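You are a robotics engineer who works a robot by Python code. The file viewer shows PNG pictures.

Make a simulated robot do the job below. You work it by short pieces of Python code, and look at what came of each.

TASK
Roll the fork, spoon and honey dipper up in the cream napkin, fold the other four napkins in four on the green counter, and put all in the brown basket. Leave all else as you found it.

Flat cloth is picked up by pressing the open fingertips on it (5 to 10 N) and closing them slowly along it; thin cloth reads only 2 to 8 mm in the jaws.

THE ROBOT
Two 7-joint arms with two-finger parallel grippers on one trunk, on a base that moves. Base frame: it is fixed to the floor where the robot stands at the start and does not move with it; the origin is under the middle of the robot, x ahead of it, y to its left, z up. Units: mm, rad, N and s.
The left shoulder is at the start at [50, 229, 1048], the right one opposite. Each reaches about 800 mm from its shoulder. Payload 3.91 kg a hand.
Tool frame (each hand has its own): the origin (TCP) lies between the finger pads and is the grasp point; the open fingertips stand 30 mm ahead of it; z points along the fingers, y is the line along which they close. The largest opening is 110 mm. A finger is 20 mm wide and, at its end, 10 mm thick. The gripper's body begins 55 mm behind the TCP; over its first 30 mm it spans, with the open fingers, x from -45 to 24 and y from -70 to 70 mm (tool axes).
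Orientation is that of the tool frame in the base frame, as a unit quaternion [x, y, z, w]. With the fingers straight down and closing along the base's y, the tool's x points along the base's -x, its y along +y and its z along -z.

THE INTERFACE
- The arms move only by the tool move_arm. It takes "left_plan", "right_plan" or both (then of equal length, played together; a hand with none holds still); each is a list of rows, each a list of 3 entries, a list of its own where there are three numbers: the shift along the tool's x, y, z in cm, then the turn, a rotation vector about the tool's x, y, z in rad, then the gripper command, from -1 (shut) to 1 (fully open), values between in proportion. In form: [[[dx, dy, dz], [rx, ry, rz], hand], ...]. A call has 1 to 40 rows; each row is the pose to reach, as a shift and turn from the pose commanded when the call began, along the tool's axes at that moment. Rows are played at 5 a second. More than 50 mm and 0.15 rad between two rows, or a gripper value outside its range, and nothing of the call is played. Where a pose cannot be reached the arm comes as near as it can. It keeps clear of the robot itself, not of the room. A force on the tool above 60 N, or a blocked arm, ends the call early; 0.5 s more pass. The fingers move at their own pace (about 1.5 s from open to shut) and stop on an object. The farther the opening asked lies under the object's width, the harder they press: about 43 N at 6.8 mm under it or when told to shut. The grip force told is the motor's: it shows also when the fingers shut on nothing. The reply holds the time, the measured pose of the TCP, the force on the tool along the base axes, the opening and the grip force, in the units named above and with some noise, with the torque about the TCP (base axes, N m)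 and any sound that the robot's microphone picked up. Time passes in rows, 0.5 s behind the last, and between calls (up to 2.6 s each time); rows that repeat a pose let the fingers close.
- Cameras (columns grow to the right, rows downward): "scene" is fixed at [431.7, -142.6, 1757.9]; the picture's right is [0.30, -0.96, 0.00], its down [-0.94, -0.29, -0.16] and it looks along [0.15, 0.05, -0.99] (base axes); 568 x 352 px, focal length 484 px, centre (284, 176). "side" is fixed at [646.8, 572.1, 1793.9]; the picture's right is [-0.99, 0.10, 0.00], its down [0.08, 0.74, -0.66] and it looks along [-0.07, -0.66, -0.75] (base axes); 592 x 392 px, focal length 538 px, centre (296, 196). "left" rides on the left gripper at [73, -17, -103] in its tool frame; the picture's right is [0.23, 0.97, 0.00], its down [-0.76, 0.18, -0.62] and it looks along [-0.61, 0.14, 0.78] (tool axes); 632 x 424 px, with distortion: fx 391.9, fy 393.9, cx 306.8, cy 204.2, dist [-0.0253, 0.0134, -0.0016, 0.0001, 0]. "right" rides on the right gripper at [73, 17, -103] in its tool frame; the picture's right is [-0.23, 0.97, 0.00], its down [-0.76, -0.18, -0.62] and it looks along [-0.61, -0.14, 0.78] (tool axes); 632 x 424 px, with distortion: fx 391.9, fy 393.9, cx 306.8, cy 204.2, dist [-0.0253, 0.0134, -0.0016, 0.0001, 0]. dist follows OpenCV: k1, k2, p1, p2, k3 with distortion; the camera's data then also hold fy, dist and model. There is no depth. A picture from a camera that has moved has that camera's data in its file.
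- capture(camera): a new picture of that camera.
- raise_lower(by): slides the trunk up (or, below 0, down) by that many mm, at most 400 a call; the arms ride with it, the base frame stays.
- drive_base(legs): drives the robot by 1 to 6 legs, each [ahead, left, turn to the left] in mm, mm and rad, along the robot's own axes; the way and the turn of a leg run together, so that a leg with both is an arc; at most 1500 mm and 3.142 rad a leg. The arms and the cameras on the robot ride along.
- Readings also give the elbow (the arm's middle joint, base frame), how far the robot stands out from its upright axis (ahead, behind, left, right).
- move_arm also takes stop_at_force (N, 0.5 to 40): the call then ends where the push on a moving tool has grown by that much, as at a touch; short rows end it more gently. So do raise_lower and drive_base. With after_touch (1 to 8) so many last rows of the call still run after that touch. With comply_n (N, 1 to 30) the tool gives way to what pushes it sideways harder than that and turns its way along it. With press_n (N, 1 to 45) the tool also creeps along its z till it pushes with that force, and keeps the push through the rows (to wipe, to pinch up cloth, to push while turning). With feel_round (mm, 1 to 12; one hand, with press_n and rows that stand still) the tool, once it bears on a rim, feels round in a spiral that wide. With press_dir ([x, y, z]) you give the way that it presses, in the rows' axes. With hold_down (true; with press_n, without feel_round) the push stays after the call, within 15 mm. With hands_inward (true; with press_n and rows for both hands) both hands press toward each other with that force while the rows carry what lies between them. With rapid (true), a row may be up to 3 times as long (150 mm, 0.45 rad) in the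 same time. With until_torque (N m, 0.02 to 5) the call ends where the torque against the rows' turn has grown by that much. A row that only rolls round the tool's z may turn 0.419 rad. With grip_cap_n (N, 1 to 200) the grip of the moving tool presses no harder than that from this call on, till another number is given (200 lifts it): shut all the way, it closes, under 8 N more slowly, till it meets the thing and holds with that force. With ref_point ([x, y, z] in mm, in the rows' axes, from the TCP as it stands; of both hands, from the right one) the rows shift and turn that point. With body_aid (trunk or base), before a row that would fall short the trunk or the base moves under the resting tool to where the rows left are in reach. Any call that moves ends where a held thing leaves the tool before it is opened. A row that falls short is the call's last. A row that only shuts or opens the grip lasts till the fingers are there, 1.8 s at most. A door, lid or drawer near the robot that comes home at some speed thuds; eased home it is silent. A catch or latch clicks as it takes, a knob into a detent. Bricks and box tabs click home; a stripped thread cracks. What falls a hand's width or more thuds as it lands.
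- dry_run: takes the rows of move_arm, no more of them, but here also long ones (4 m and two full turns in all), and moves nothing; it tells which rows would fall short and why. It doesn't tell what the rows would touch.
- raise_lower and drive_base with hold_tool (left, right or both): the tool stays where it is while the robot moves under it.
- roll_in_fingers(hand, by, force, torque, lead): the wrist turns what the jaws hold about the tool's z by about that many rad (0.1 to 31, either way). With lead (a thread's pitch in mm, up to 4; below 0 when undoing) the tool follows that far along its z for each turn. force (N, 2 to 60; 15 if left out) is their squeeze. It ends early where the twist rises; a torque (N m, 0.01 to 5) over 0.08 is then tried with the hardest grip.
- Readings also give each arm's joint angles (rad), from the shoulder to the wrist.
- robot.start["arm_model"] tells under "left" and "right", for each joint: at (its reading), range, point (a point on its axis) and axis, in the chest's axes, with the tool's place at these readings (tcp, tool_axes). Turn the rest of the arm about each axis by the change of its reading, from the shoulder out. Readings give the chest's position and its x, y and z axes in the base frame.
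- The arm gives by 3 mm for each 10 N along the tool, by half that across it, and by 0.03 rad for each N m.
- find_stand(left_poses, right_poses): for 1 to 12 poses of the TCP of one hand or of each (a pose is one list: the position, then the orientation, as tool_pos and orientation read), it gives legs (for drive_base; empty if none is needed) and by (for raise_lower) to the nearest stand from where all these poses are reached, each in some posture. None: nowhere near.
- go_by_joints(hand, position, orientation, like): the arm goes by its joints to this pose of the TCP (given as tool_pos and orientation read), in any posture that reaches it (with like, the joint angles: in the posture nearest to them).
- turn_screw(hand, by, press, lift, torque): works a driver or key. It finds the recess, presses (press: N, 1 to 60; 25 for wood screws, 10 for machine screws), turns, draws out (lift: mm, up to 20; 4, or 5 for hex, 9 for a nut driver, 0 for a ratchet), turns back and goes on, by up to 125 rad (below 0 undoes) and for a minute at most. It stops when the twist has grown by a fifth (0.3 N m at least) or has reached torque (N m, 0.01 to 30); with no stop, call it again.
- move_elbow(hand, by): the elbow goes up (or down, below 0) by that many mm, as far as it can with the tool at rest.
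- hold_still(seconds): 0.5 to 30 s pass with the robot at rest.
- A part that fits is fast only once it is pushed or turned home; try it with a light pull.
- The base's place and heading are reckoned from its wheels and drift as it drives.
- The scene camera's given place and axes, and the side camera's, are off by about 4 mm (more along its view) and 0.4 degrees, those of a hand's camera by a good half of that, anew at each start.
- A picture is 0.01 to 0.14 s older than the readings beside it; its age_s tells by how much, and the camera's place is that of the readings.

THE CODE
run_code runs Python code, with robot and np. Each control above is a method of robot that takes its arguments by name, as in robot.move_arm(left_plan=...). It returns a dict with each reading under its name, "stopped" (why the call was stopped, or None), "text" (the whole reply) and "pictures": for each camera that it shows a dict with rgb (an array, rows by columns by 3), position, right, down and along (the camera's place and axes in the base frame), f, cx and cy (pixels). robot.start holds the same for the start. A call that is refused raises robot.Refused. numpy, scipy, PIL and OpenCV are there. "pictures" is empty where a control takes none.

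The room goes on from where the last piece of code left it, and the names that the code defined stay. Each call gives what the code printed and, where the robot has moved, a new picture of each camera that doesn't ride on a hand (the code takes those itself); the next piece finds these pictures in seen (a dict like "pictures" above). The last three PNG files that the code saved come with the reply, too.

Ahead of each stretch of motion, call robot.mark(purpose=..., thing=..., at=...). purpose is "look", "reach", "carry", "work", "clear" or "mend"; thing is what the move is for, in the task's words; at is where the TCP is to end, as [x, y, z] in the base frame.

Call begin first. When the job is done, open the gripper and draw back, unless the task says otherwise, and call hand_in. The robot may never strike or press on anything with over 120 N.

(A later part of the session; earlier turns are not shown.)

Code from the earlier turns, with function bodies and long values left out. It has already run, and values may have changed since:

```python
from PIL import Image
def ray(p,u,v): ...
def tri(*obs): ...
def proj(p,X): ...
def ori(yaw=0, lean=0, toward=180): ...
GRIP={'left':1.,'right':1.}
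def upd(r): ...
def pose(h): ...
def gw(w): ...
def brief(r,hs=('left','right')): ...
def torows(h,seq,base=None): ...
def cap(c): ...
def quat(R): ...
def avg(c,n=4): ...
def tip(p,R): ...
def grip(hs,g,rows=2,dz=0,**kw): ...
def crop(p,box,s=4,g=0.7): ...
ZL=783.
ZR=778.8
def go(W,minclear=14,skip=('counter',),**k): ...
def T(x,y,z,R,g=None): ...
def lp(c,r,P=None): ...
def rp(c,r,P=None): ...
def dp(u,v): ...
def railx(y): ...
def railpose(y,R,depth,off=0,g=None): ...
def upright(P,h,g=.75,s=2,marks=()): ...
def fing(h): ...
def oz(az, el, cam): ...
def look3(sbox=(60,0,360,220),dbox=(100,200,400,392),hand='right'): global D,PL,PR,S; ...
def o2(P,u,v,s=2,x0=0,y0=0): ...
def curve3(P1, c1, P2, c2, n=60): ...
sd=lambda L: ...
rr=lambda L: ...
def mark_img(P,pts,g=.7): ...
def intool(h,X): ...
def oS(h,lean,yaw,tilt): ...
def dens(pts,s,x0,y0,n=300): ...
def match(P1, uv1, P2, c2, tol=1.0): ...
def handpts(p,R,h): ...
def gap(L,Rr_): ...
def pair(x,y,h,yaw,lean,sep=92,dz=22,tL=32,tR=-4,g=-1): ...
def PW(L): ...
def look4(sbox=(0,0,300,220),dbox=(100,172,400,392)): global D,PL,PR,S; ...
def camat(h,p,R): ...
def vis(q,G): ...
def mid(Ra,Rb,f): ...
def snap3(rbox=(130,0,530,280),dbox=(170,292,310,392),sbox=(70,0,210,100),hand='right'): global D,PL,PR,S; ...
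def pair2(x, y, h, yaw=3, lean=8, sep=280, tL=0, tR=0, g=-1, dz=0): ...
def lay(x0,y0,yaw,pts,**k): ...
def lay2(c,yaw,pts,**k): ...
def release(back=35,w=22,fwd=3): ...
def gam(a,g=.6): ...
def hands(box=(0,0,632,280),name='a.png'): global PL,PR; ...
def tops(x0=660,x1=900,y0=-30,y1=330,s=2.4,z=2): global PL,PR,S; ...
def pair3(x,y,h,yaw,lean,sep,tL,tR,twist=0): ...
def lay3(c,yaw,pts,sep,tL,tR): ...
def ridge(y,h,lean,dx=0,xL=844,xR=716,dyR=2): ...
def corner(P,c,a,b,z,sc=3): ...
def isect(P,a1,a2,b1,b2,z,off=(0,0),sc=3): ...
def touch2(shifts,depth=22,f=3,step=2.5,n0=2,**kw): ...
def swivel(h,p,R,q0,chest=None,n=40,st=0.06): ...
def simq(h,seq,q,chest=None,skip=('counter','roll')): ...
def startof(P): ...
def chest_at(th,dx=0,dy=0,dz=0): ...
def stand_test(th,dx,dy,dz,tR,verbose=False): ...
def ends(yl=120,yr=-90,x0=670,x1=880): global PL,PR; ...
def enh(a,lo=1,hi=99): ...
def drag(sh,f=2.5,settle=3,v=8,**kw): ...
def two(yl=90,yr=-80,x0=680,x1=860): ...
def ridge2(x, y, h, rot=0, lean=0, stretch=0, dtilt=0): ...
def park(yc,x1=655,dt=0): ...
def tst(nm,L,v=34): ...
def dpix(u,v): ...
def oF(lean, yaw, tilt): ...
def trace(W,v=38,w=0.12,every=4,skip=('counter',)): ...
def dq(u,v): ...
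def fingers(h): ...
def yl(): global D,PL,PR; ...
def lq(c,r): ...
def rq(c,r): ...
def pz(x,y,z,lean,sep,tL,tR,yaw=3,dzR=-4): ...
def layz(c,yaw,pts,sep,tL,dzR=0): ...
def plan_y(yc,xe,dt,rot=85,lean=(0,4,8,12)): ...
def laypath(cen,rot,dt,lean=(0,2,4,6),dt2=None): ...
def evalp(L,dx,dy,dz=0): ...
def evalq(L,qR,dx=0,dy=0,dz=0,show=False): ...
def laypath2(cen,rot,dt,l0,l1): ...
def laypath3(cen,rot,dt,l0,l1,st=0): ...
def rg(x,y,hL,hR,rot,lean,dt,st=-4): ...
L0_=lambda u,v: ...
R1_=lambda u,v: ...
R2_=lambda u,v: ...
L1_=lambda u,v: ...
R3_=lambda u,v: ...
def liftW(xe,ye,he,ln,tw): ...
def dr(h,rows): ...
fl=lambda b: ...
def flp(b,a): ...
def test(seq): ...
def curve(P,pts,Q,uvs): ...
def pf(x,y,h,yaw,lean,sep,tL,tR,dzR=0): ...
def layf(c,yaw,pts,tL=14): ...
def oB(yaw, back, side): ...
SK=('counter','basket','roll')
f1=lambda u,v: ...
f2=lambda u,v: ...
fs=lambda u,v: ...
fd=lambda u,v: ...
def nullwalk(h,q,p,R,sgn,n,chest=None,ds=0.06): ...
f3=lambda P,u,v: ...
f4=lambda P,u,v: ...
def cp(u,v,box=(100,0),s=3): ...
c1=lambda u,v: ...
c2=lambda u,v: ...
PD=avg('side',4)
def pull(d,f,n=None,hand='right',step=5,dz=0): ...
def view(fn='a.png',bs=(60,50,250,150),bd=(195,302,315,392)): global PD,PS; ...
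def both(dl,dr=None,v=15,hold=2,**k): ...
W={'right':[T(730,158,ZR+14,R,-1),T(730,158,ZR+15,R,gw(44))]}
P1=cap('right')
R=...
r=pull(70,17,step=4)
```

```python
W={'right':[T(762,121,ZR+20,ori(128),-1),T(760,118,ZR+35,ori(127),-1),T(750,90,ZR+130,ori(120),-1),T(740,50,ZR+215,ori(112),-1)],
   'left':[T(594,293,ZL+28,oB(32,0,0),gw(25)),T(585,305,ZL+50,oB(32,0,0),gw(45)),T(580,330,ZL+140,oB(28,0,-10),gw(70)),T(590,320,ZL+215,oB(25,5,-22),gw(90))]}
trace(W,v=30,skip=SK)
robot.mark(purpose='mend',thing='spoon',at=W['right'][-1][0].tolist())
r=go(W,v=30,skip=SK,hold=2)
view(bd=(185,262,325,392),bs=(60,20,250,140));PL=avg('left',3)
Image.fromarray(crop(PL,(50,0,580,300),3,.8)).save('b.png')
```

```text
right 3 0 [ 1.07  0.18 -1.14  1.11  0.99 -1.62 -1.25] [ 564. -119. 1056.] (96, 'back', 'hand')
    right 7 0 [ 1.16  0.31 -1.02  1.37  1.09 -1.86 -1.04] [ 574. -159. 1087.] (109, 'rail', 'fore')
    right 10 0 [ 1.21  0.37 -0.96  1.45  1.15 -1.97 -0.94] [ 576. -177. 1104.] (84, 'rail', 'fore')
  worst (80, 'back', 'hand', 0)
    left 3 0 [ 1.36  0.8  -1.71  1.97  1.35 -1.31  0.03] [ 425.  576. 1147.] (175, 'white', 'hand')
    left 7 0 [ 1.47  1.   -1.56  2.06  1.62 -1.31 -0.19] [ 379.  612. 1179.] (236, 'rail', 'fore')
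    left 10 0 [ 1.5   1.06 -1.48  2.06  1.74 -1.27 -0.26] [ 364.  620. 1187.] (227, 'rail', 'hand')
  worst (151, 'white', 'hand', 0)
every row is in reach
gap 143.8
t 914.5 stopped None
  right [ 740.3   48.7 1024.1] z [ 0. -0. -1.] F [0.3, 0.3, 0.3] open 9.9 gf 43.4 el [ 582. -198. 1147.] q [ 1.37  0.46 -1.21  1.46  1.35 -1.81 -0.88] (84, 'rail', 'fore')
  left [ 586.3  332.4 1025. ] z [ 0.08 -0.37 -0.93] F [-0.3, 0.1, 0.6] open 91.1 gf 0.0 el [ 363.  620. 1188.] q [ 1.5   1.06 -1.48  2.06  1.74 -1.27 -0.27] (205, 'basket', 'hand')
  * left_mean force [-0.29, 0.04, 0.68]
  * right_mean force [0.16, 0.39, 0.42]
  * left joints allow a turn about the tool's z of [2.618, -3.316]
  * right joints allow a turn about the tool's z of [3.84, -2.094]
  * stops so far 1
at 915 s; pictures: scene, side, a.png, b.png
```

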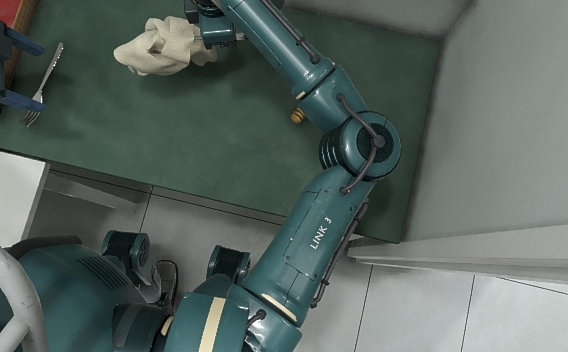

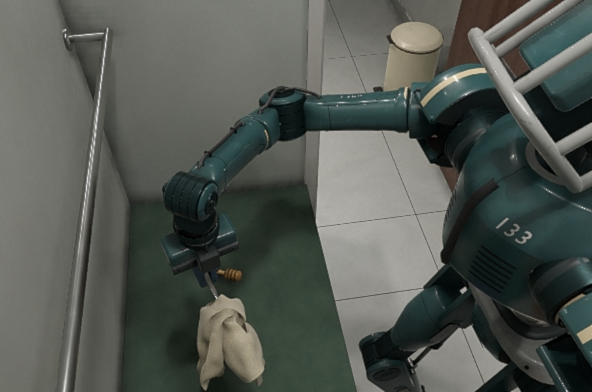

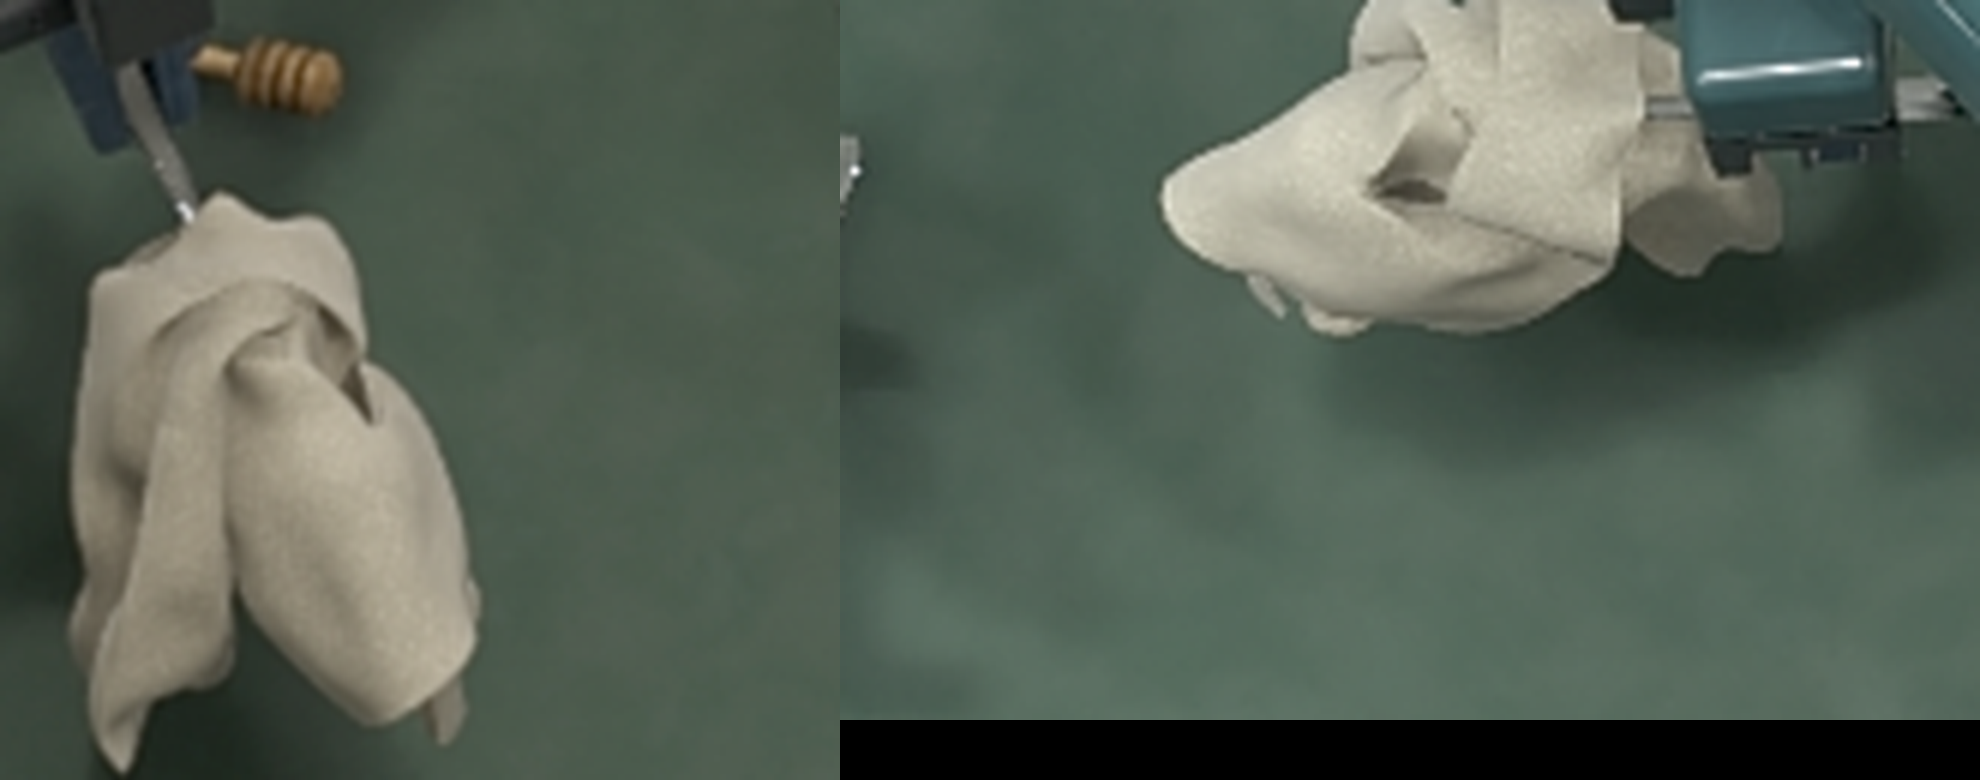

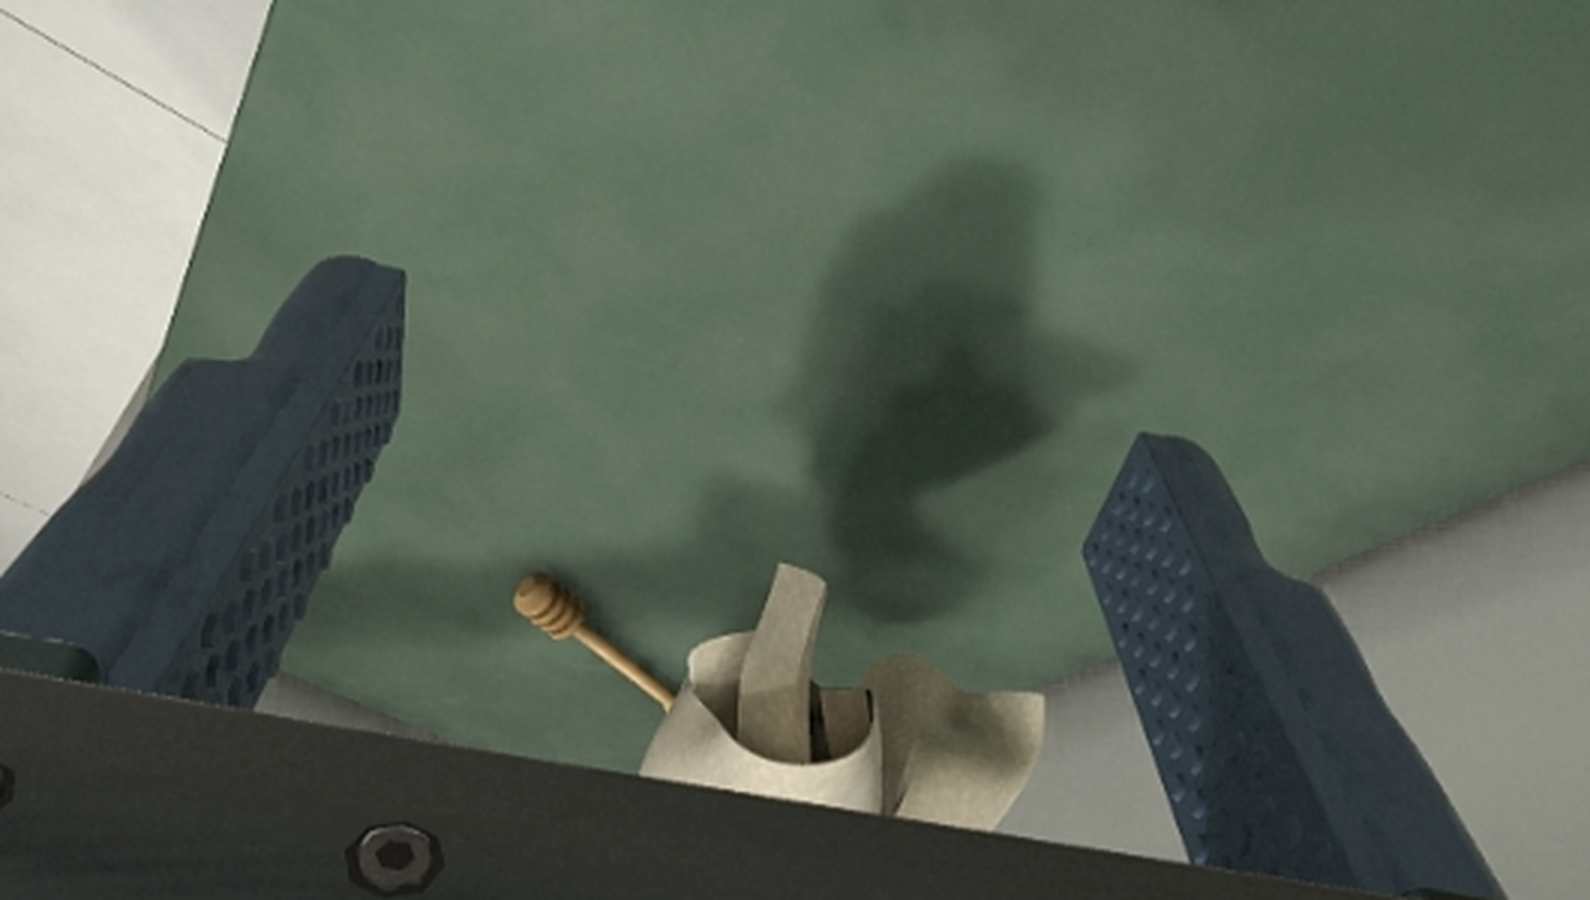

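```python
W={'left':[T(655,220,ZL+275,oB(24,4,-16),gw(100))]}
trace(W,v=30,skip=SK);print(gap(W['left'][-1],(*pose('right'),-1)))
robot.mark(purpose='mend',thing='cream napkin',at=W['left'][-1][0].tolist())
r=go(W,v=30,skip=SK,hold=1)
PL=avg('left',4)
Image.fromarray(crop(PL,(150,20,480,270),5,.9)).save('b.png')
```

```text
left 3 0 [ 1.61  0.77 -1.47  1.9   1.74 -1.38 -0.13] [ 439.  569. 1208.] (174, 'rail', 'hand')
    left 6 0 [ 1.67  0.59 -1.47  1.76  1.75 -1.43 -0.09] [ 475.  528. 1225.] (142, 'rail', 'hand')
  worst (142, 'rail', 'hand', 6)
every row is in reach
125.7
t 916.8 stopped None
  left [ 653.4  228.1 1087.2] z [ 0.07 -0.27 -0.96] F [-0.2, 0.1, 0.5] open 99.2 gf 0.2 el [ 475.  527. 1226.] q [ 1.67  0.59 -1.47  1.75  1.76 -1.44 -0.09] (141, 'rail', 'hand')
  * left joints allow a turn about the tool's z of [2.793, -3.142]
  * stops so far 1
at 917 s; pictures: scene, side, b.png
```

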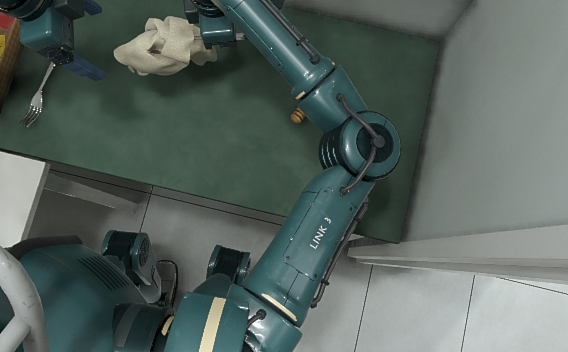

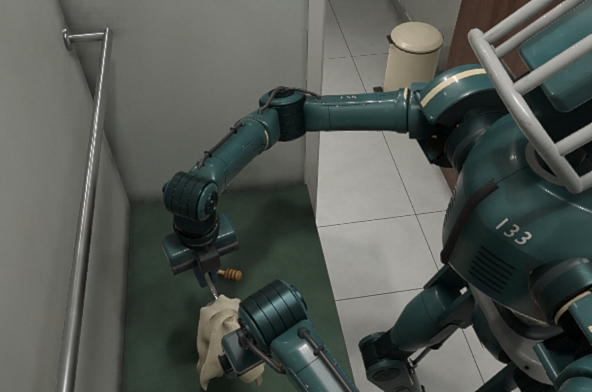

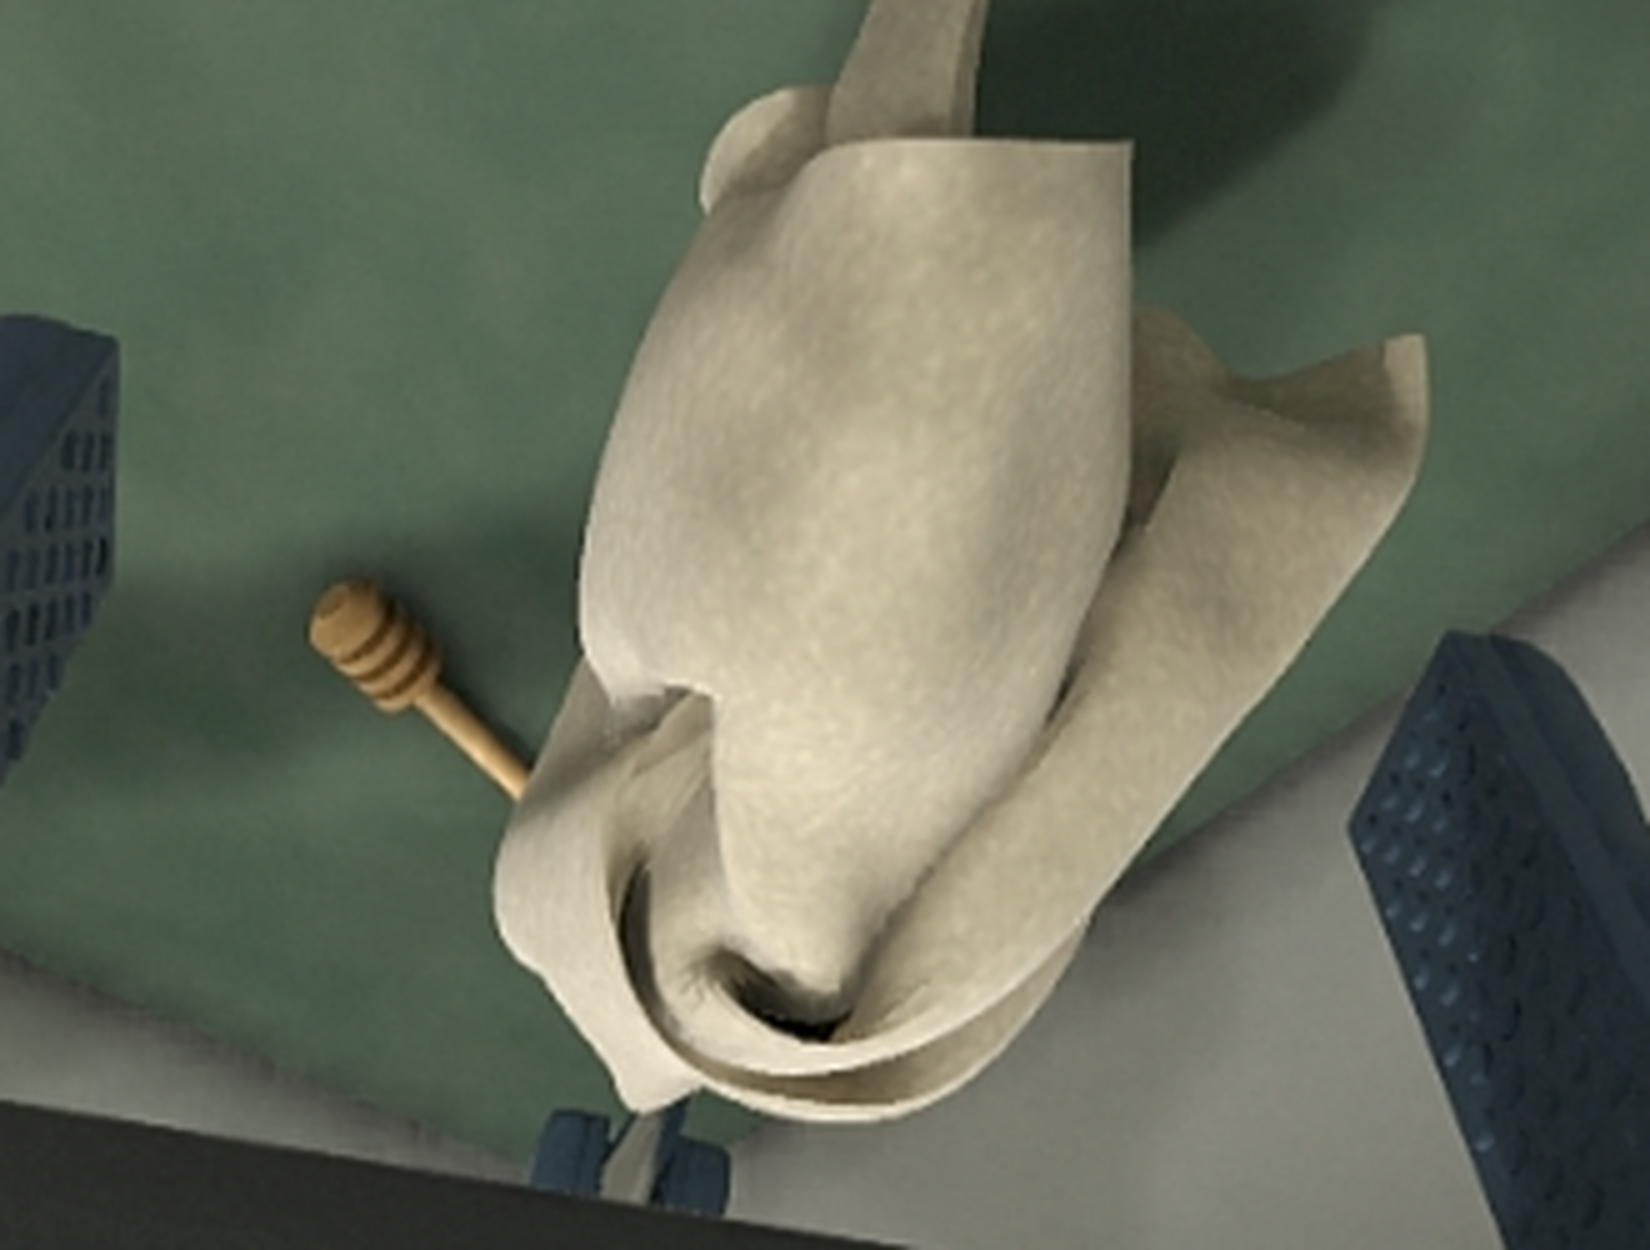

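```python
W={'right':[T(680,40,ZR+215,ori(70),-1),T(620,40,ZR+215,ori(25),-1)],
   'left':[T(665,240,ZL+255,oB(12,0,-28),gw(100)),T(685,215,ZL+200,oB(0,0,-40),gw(100))]}
trace(W,v=30,skip=SK)
robot.mark(purpose='mend',thing='cream napkin',at=W['left'][-1][0].tolist())
r=go(W,v=30,skip=SK,hold=2)
view(bd=(215,252,355,392),bs=(90,20,280,150));PL=avg('left',4)
Image.fromarray(crop(PL,(120,0,510,280),4,.9)).save('b.png')
```

```text
right 3 0 [ 1.32  0.51 -1.18  1.62  1.36 -1.85 -0.4 ] [ 574. -215. 1136.] (81, 'part', 'upper')
    right 7 0 [ 1.27  0.55 -1.14  1.78  1.37 -1.89  0.15] [ 567. -227. 1125.] (69, 'part', 'upper')
    right 11 0 [ 1.23  0.57 -1.1   1.92  1.38 -1.92  0.7 ] [ 562. -233. 1114.] (64, 'part', 'upper')
    right 14 0 [ 1.2   0.57 -1.08  1.98  1.39 -1.94  0.99] [ 559. -235. 1109.] (62, 'part', 'upper')
  worst (62, 'part', 'upper', 13)
    left 3 0 [ 1.6   0.67 -1.43  1.73  1.82 -1.39 -0.32] [ 460.  547. 1206.] (140, 'rail', 'hand')
    left 7 0 [ 1.5   0.7  -1.39  1.67  1.88 -1.33 -0.57] [ 453.  555. 1183.] (132, 'rail', 'fore')
    left 11 0 [ 1.39  0.7  -1.36  1.62  1.9  -1.22 -0.79] [ 450.  554. 1155.] (140, 'rail', 'fore')
    left 14 0 [ 1.32  0.67 -1.35  1.58  1.91 -1.17 -0.91] [ 453.  547. 1137.] (151, 'rail', 'fore')
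  worst (132, 'rail', 'fore', 6)
every row is in reach
gap 112.8
t 920.3 stopped None
  right [ 619.8   40.8 1023.3] z [ 0.   -0.01 -1.  ] F [0.1, 0.3, 0.5] open 9.9 gf 43.2 el [ 564. -249. 1161.] q [ 1.42  0.64 -1.34  1.98  1.51 -1.76  1.01] (48, 'part', 'upper')
  left [ 685.3  234.3 1005.5] z [-0.   -0.64 -0.77] F [-0.8, 0.4, 0.7] open 99.2 gf 0.0 el [ 453.  546. 1135.] q [ 1.31  0.67 -1.34  1.57  1.9  -1.18 -0.91] (150, 'rail', 'fore')
  * left_mean force [-0.64, 0.4, 0.71]
  * right_mean force [0.03, 0.28, 0.4]
  * left joints allow a turn about the tool's z of [2.094, -4.363]
  * right joints allow a turn about the tool's z of [1.92, -4.014]
  * stops so far 1
at 920 s; pictures: scene, side, a.png, b.png
```

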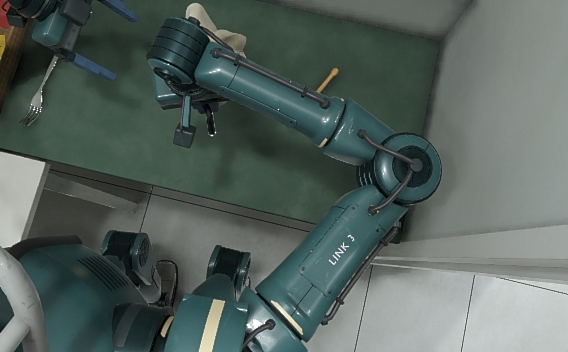

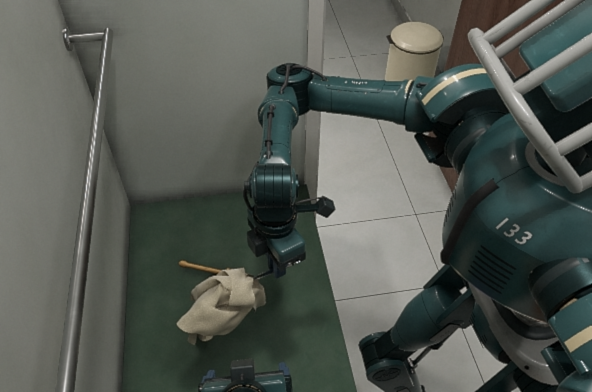

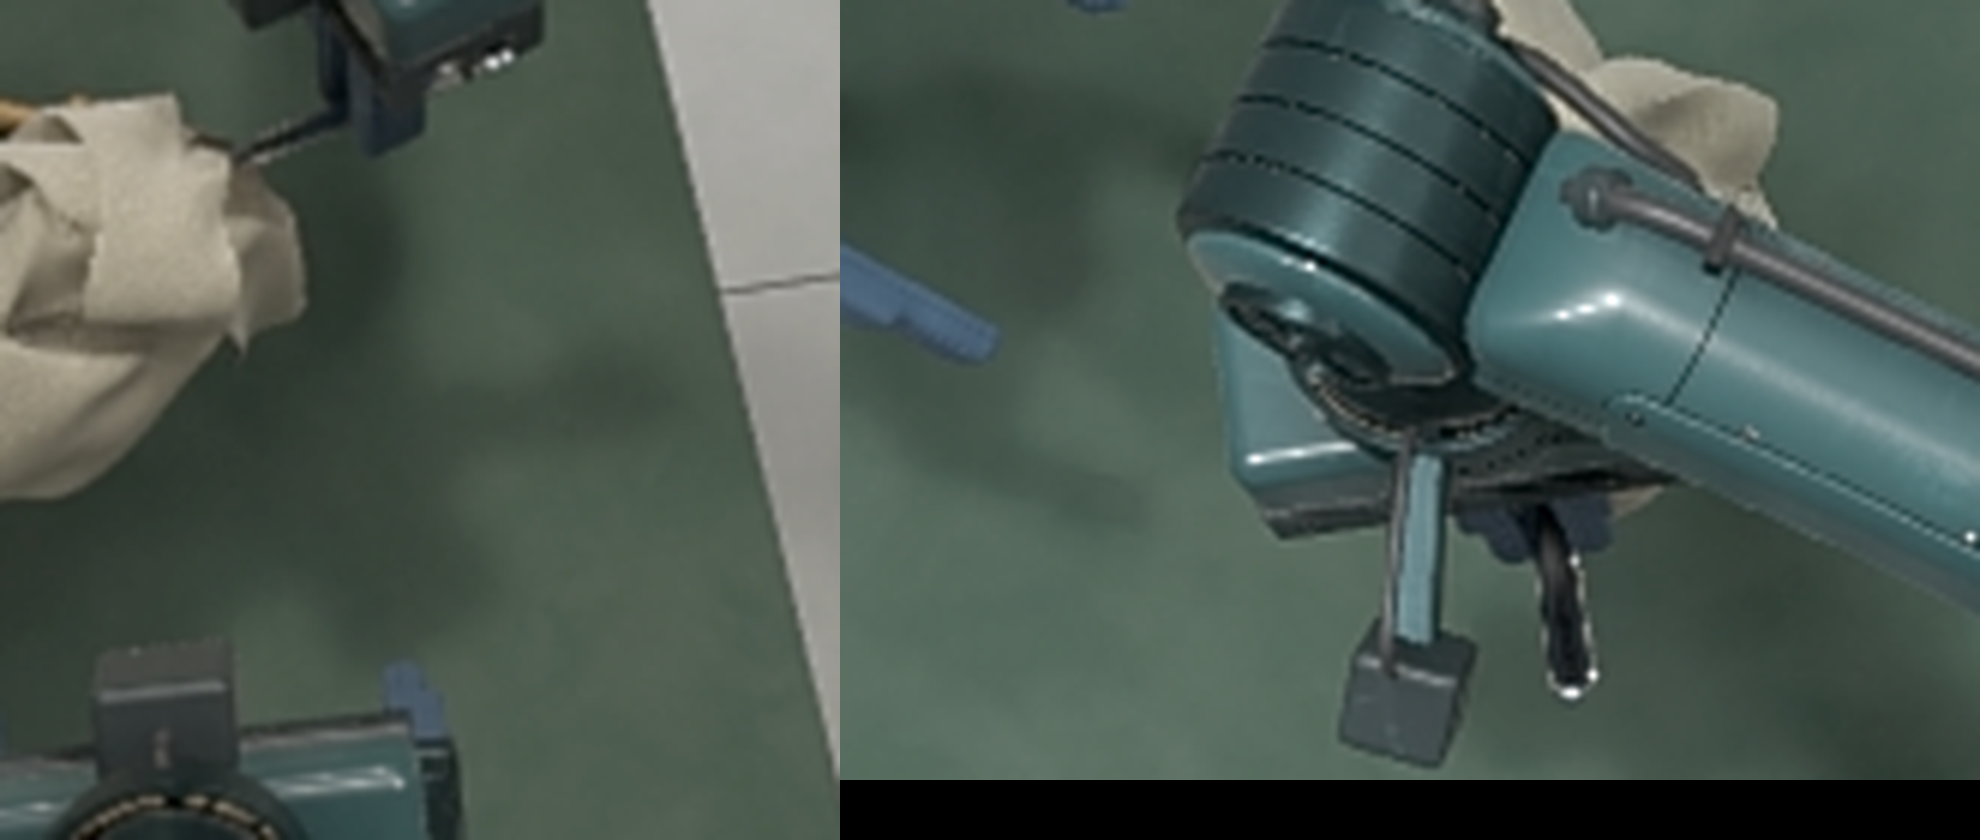

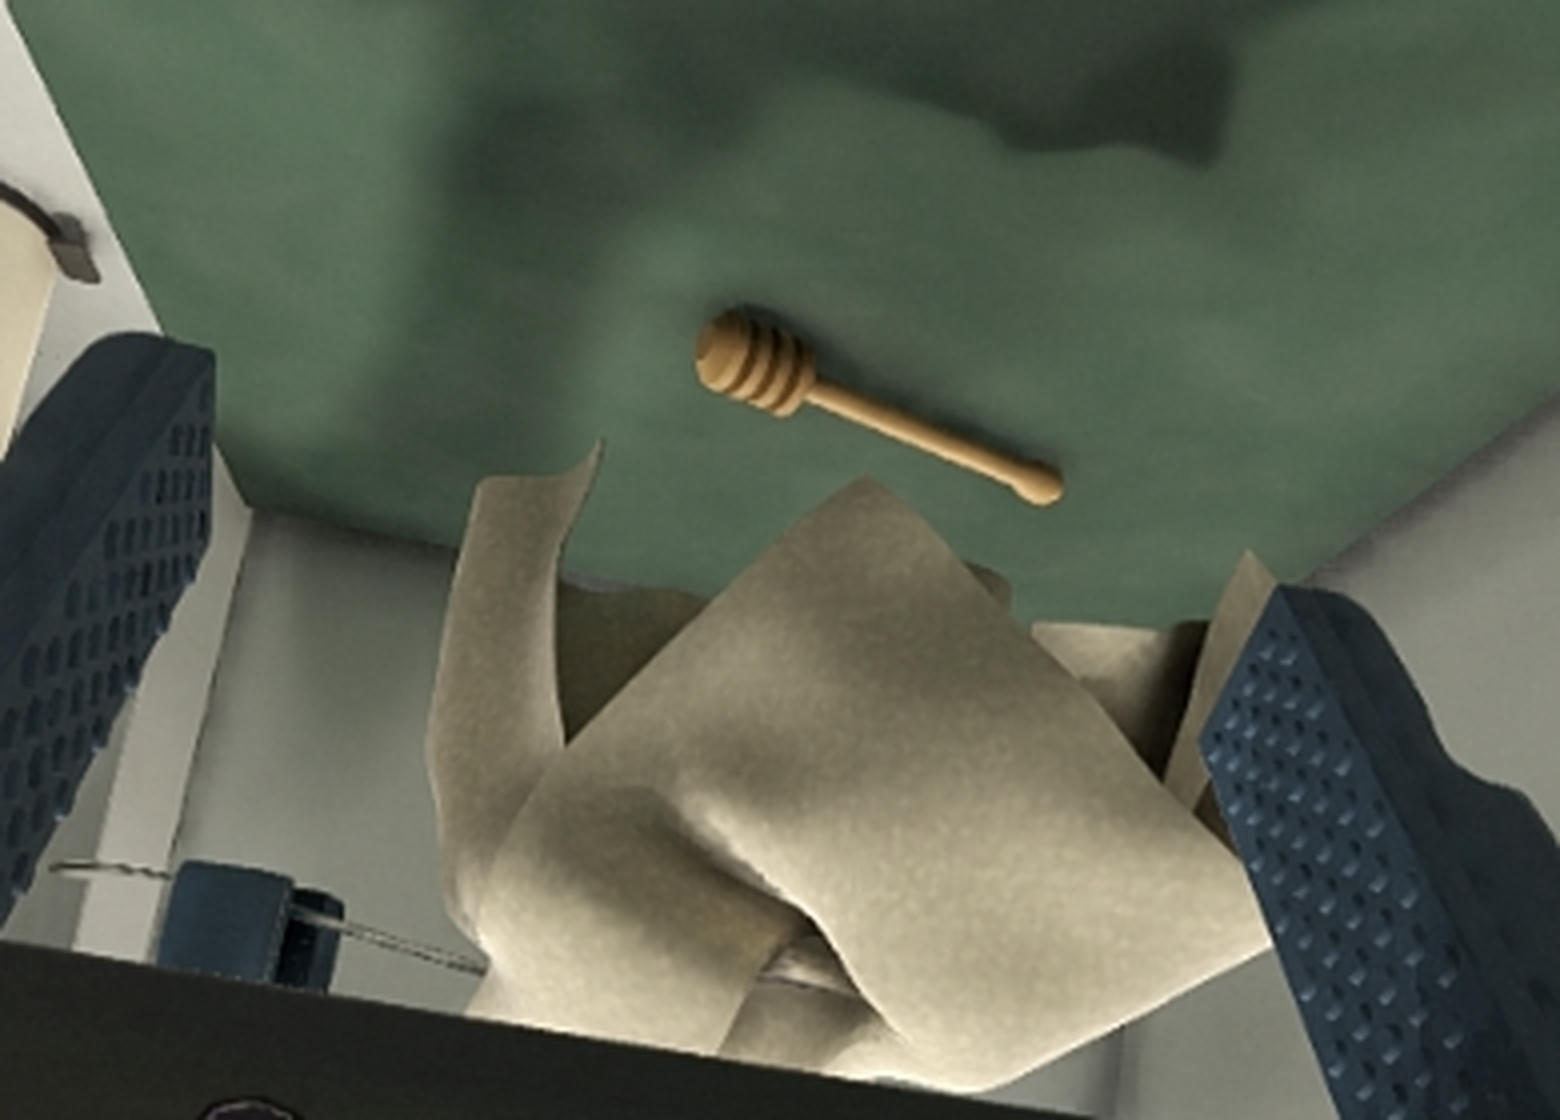

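```python
c4=lambda u,v:(u/4+120,v/4)
def ony(P,u,v,y):
    o,d=ray(P,u,v);return o+d*(y-o[1])/d[1]
for nm,uv in [('T2',(868,478)),('rim',(790,980)),('I1',(600,440)),('hemL',(565,745)),('hemR',(1165,780)),('I2',(1248,550))]:
    print(nm,[ (ony(PL,*c4(*uv),y).round(),proj(PD,ony(PL,*c4(*uv),y))[0].round()) for y in (60,90,120)])
Image.fromarray(crop(PD,(165,255,305,355),10,.8)).save('a.png')
```

```text
T2 [(array([725.,  60., 898.]), array([226., 313.])), (array([719.,  90., 912.]), array([228., 324.])), (array([713., 120., 926.]), array([231., 335.]))]
rim [(array([ 724.,   60., 1002.]), array([220., 283.])), (array([ 718.,   90., 1006.]), array([224., 297.])), (array([ 713.,  120., 1009.]), array([227., 311.]))]
I1 [(array([670.,  60., 902.]), array([255., 309.])), (array([669.,  90., 916.]), array([256., 320.])), (array([669., 120., 930.]), array([256., 332.]))]
hemL [(array([674.,  60., 965.]), array([251., 292.])), (array([673.,  90., 973.]), array([252., 304.])), (array([673., 120., 980.]), array([253., 318.]))]
hemR [(array([796.,  60., 949.]), array([183., 303.])), (array([783.,  90., 958.]), array([189., 315.])), (array([770., 120., 967.]), array([196., 327.]))]
I2 [(array([810.,  60., 895.]), array([180., 318.])), (array([795.,  90., 909.]), array([186., 329.])), (array([781., 120., 924.]), array([193., 340.]))]
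at 920 s; pictures: a.png
```

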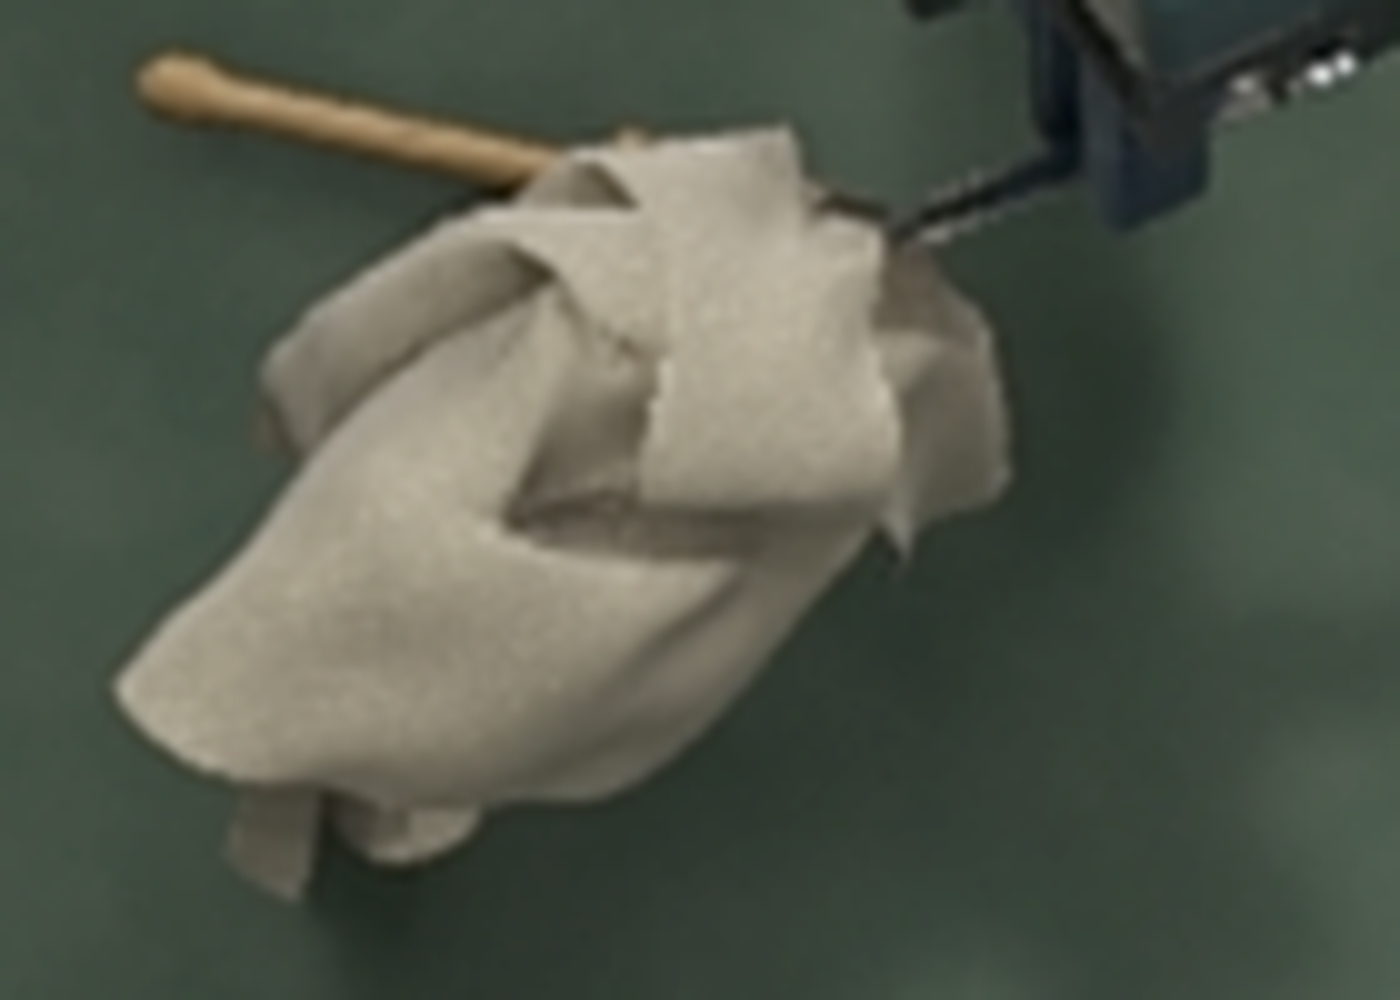

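```python
RL=ori(-66,55,114);zz=RL[:,2];tgt=np.array([713,122,947.])
W={'left':[T(*(tgt-45*zz),RL,gw(80))]}
trace({'left':W['left']+[T(*(tgt+16*zz),RL,gw(80))]},v=25,skip=SK);print(gap(T(*(tgt+16*zz),RL,gw(80)),(*pose('right'),-1)))
robot.mark(purpose='mend',thing='cream napkin',at=tip(tgt+16*zz,RL).tolist())
r=go(W,v=25,skip=SK,hold=1)
PL2=avg('left',3)
Image.fromarray(crop(PL2,(120,0,510,280),4,.9)).save('b.png')
```

```text
left 3 0 [ 1.21  0.72 -1.36  1.76  1.71 -0.78 -0.55] [ 436.  556. 1114.] (175, 'back', 'hand')
    left 7 0 [ 1.16  0.56 -1.44  1.69  1.47 -0.58 -0.31] [ 459.  519. 1091.] (165, 'back', 'hand')
    left 8 0 [ 1.15  0.54 -1.44  1.66  1.47 -0.58 -0.32] [ 463.  513. 1088.] (162, 'back', 'hand')
  worst (157, 'rail', 'fore', 0)
every row is in reach
42.6
t 922.0 stopped None
  left [687.5 177.8 990.6] z [ 0.33 -0.75 -0.57] F [-1.8, 1.1, 0.9] open 81.2 gf 0.0 el [ 436.  554. 1108.] q [ 1.19  0.71 -1.4   1.82  1.55 -0.63 -0.34] (179, 'back', 'hand')
  * left joints allow a turn about the tool's z of [2.618, -3.316]
  * stops so far 1
at 922 s; pictures: scene, side, b.png
```

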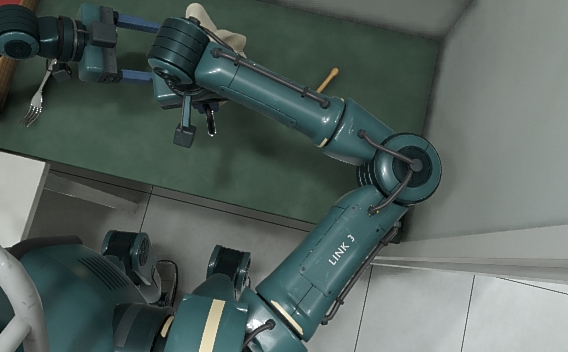

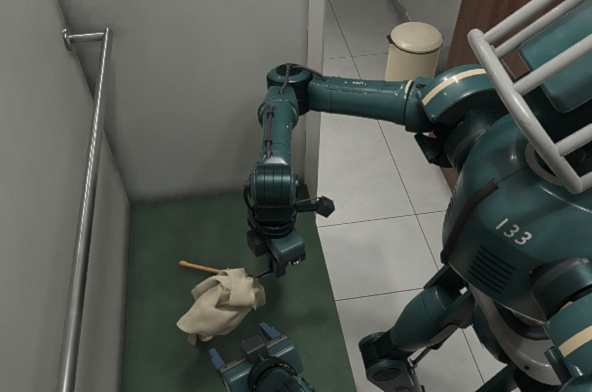

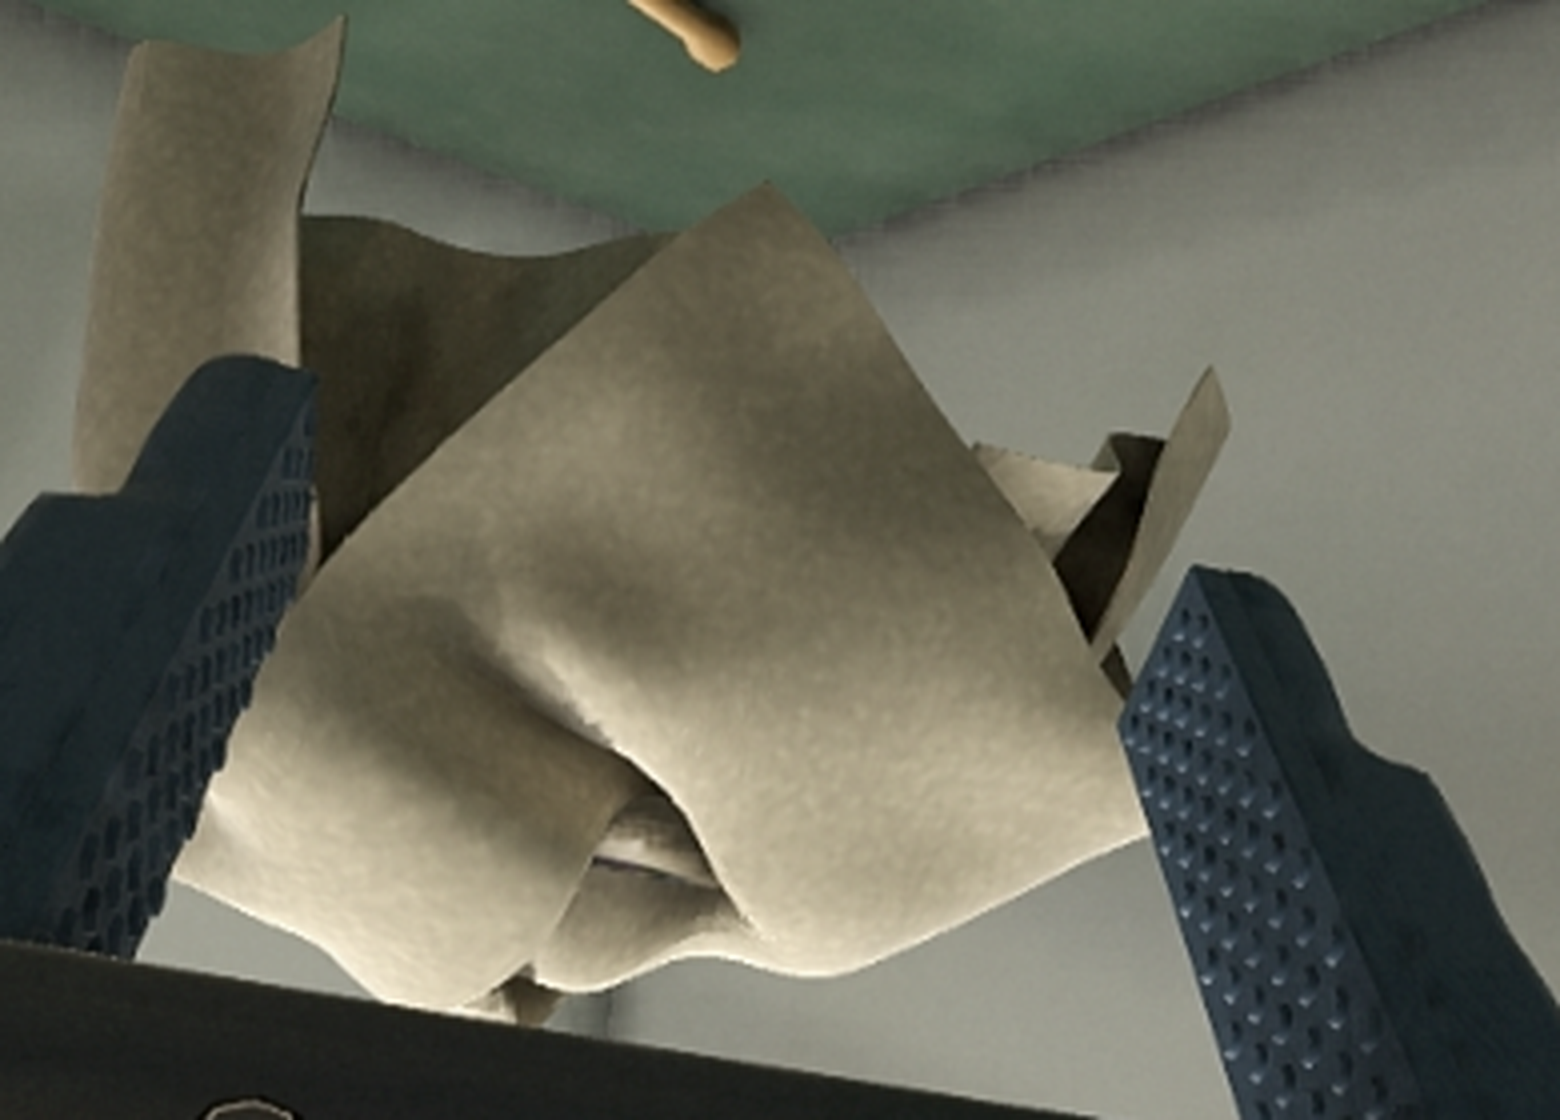

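```python
for nm,a,b in [('T2',(868,478),(766,182)),('I1',(602,438),(343,16)),('I2',(1248,550),(1211,367)),('rimL',(757,978),(592,860)),('fold',(808,912),(640,770))]:
    print(nm,tri((PL,*c4(*a)),(PL2,*c4(*b))))
# hem lines from T2: intersect planes
def line3(P,a,b,Q,c,d):
    n1=np.cross(ray(P,*a)[1],ray(P,*b)[1]);n2=np.cross(ray(Q,*c)[1],ray(Q,*d)[1]);v=np.cross(n1,n2);return v/np.linalg.norm(v)
print(line3(PL,c4(868,478),c4(700,612),PL2,c4(766,182),c4(500,395)).round(2),line3(PL,c4(868,478),c4(1050,650),PL2,c4(766,182),c4(975,445)).round(2))
```

```text
T2 (array([715.4, 110.7, 921.1]), [0.5, 0.5])
I1 (array([670. ,  73.5, 907.7]), [0.3, 0.3])
I2 (array([774.9, 132.8, 929.4]), [0.4, 0.4])
rimL (array([ 709.9,  108. , 1008.1]), [0.5, 0.5])
fold (array([717.4, 102.9, 995.7]), [0.1, 0.1])
[-0.64 -0.02  0.77] [0.54 0.52 0.66]
at 922 s; pictures: none, as the robot has not moved
```

```python
tgt=np.array([715,121.5,948.])
W={'left':[T(*(tgt-12*zz),RL,gw(76)),T(*(tgt+19*zz),RL,gw(74))]}
r=go(W,v=20,skip=SK,quiet=True)
P1=cap('left')
seq=[(*pose('left'),gw(w)) for w in (62,50,38,26,14)]+[(*pose('left'),-1)]*3
r=upd(robot.move_arm(left_plan=torows('left',seq)));GRIP['left']=-1;brief(r,['left'])
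P2=cap('left')
Image.fromarray(np.hstack([crop(P1,(150,0,480,280),3,.8),crop(P2,(150,0,480,280),3,.8)])).save('a.png')
```

```text
t 927.7 stopped None
  left [712.  129.5 954.1] z [ 0.34 -0.75 -0.57] F [-1.9, 0.8, 1.1] open 2.2 gf 42.7 el [ 465.  509. 1085.] q [ 1.15  0.52 -1.43  1.64  1.46 -0.58 -0.32] (126, 'roll', 'hand')
  * left_mean force [-1.83, 0.81, 1.08]
  * right_mean force [0.19, 0.22, 0.4]
  * left joints allow a turn about the tool's z of [2.618, -3.84]
  * stops so far 1
at 928 s; pictures: scene, side, a.png
```

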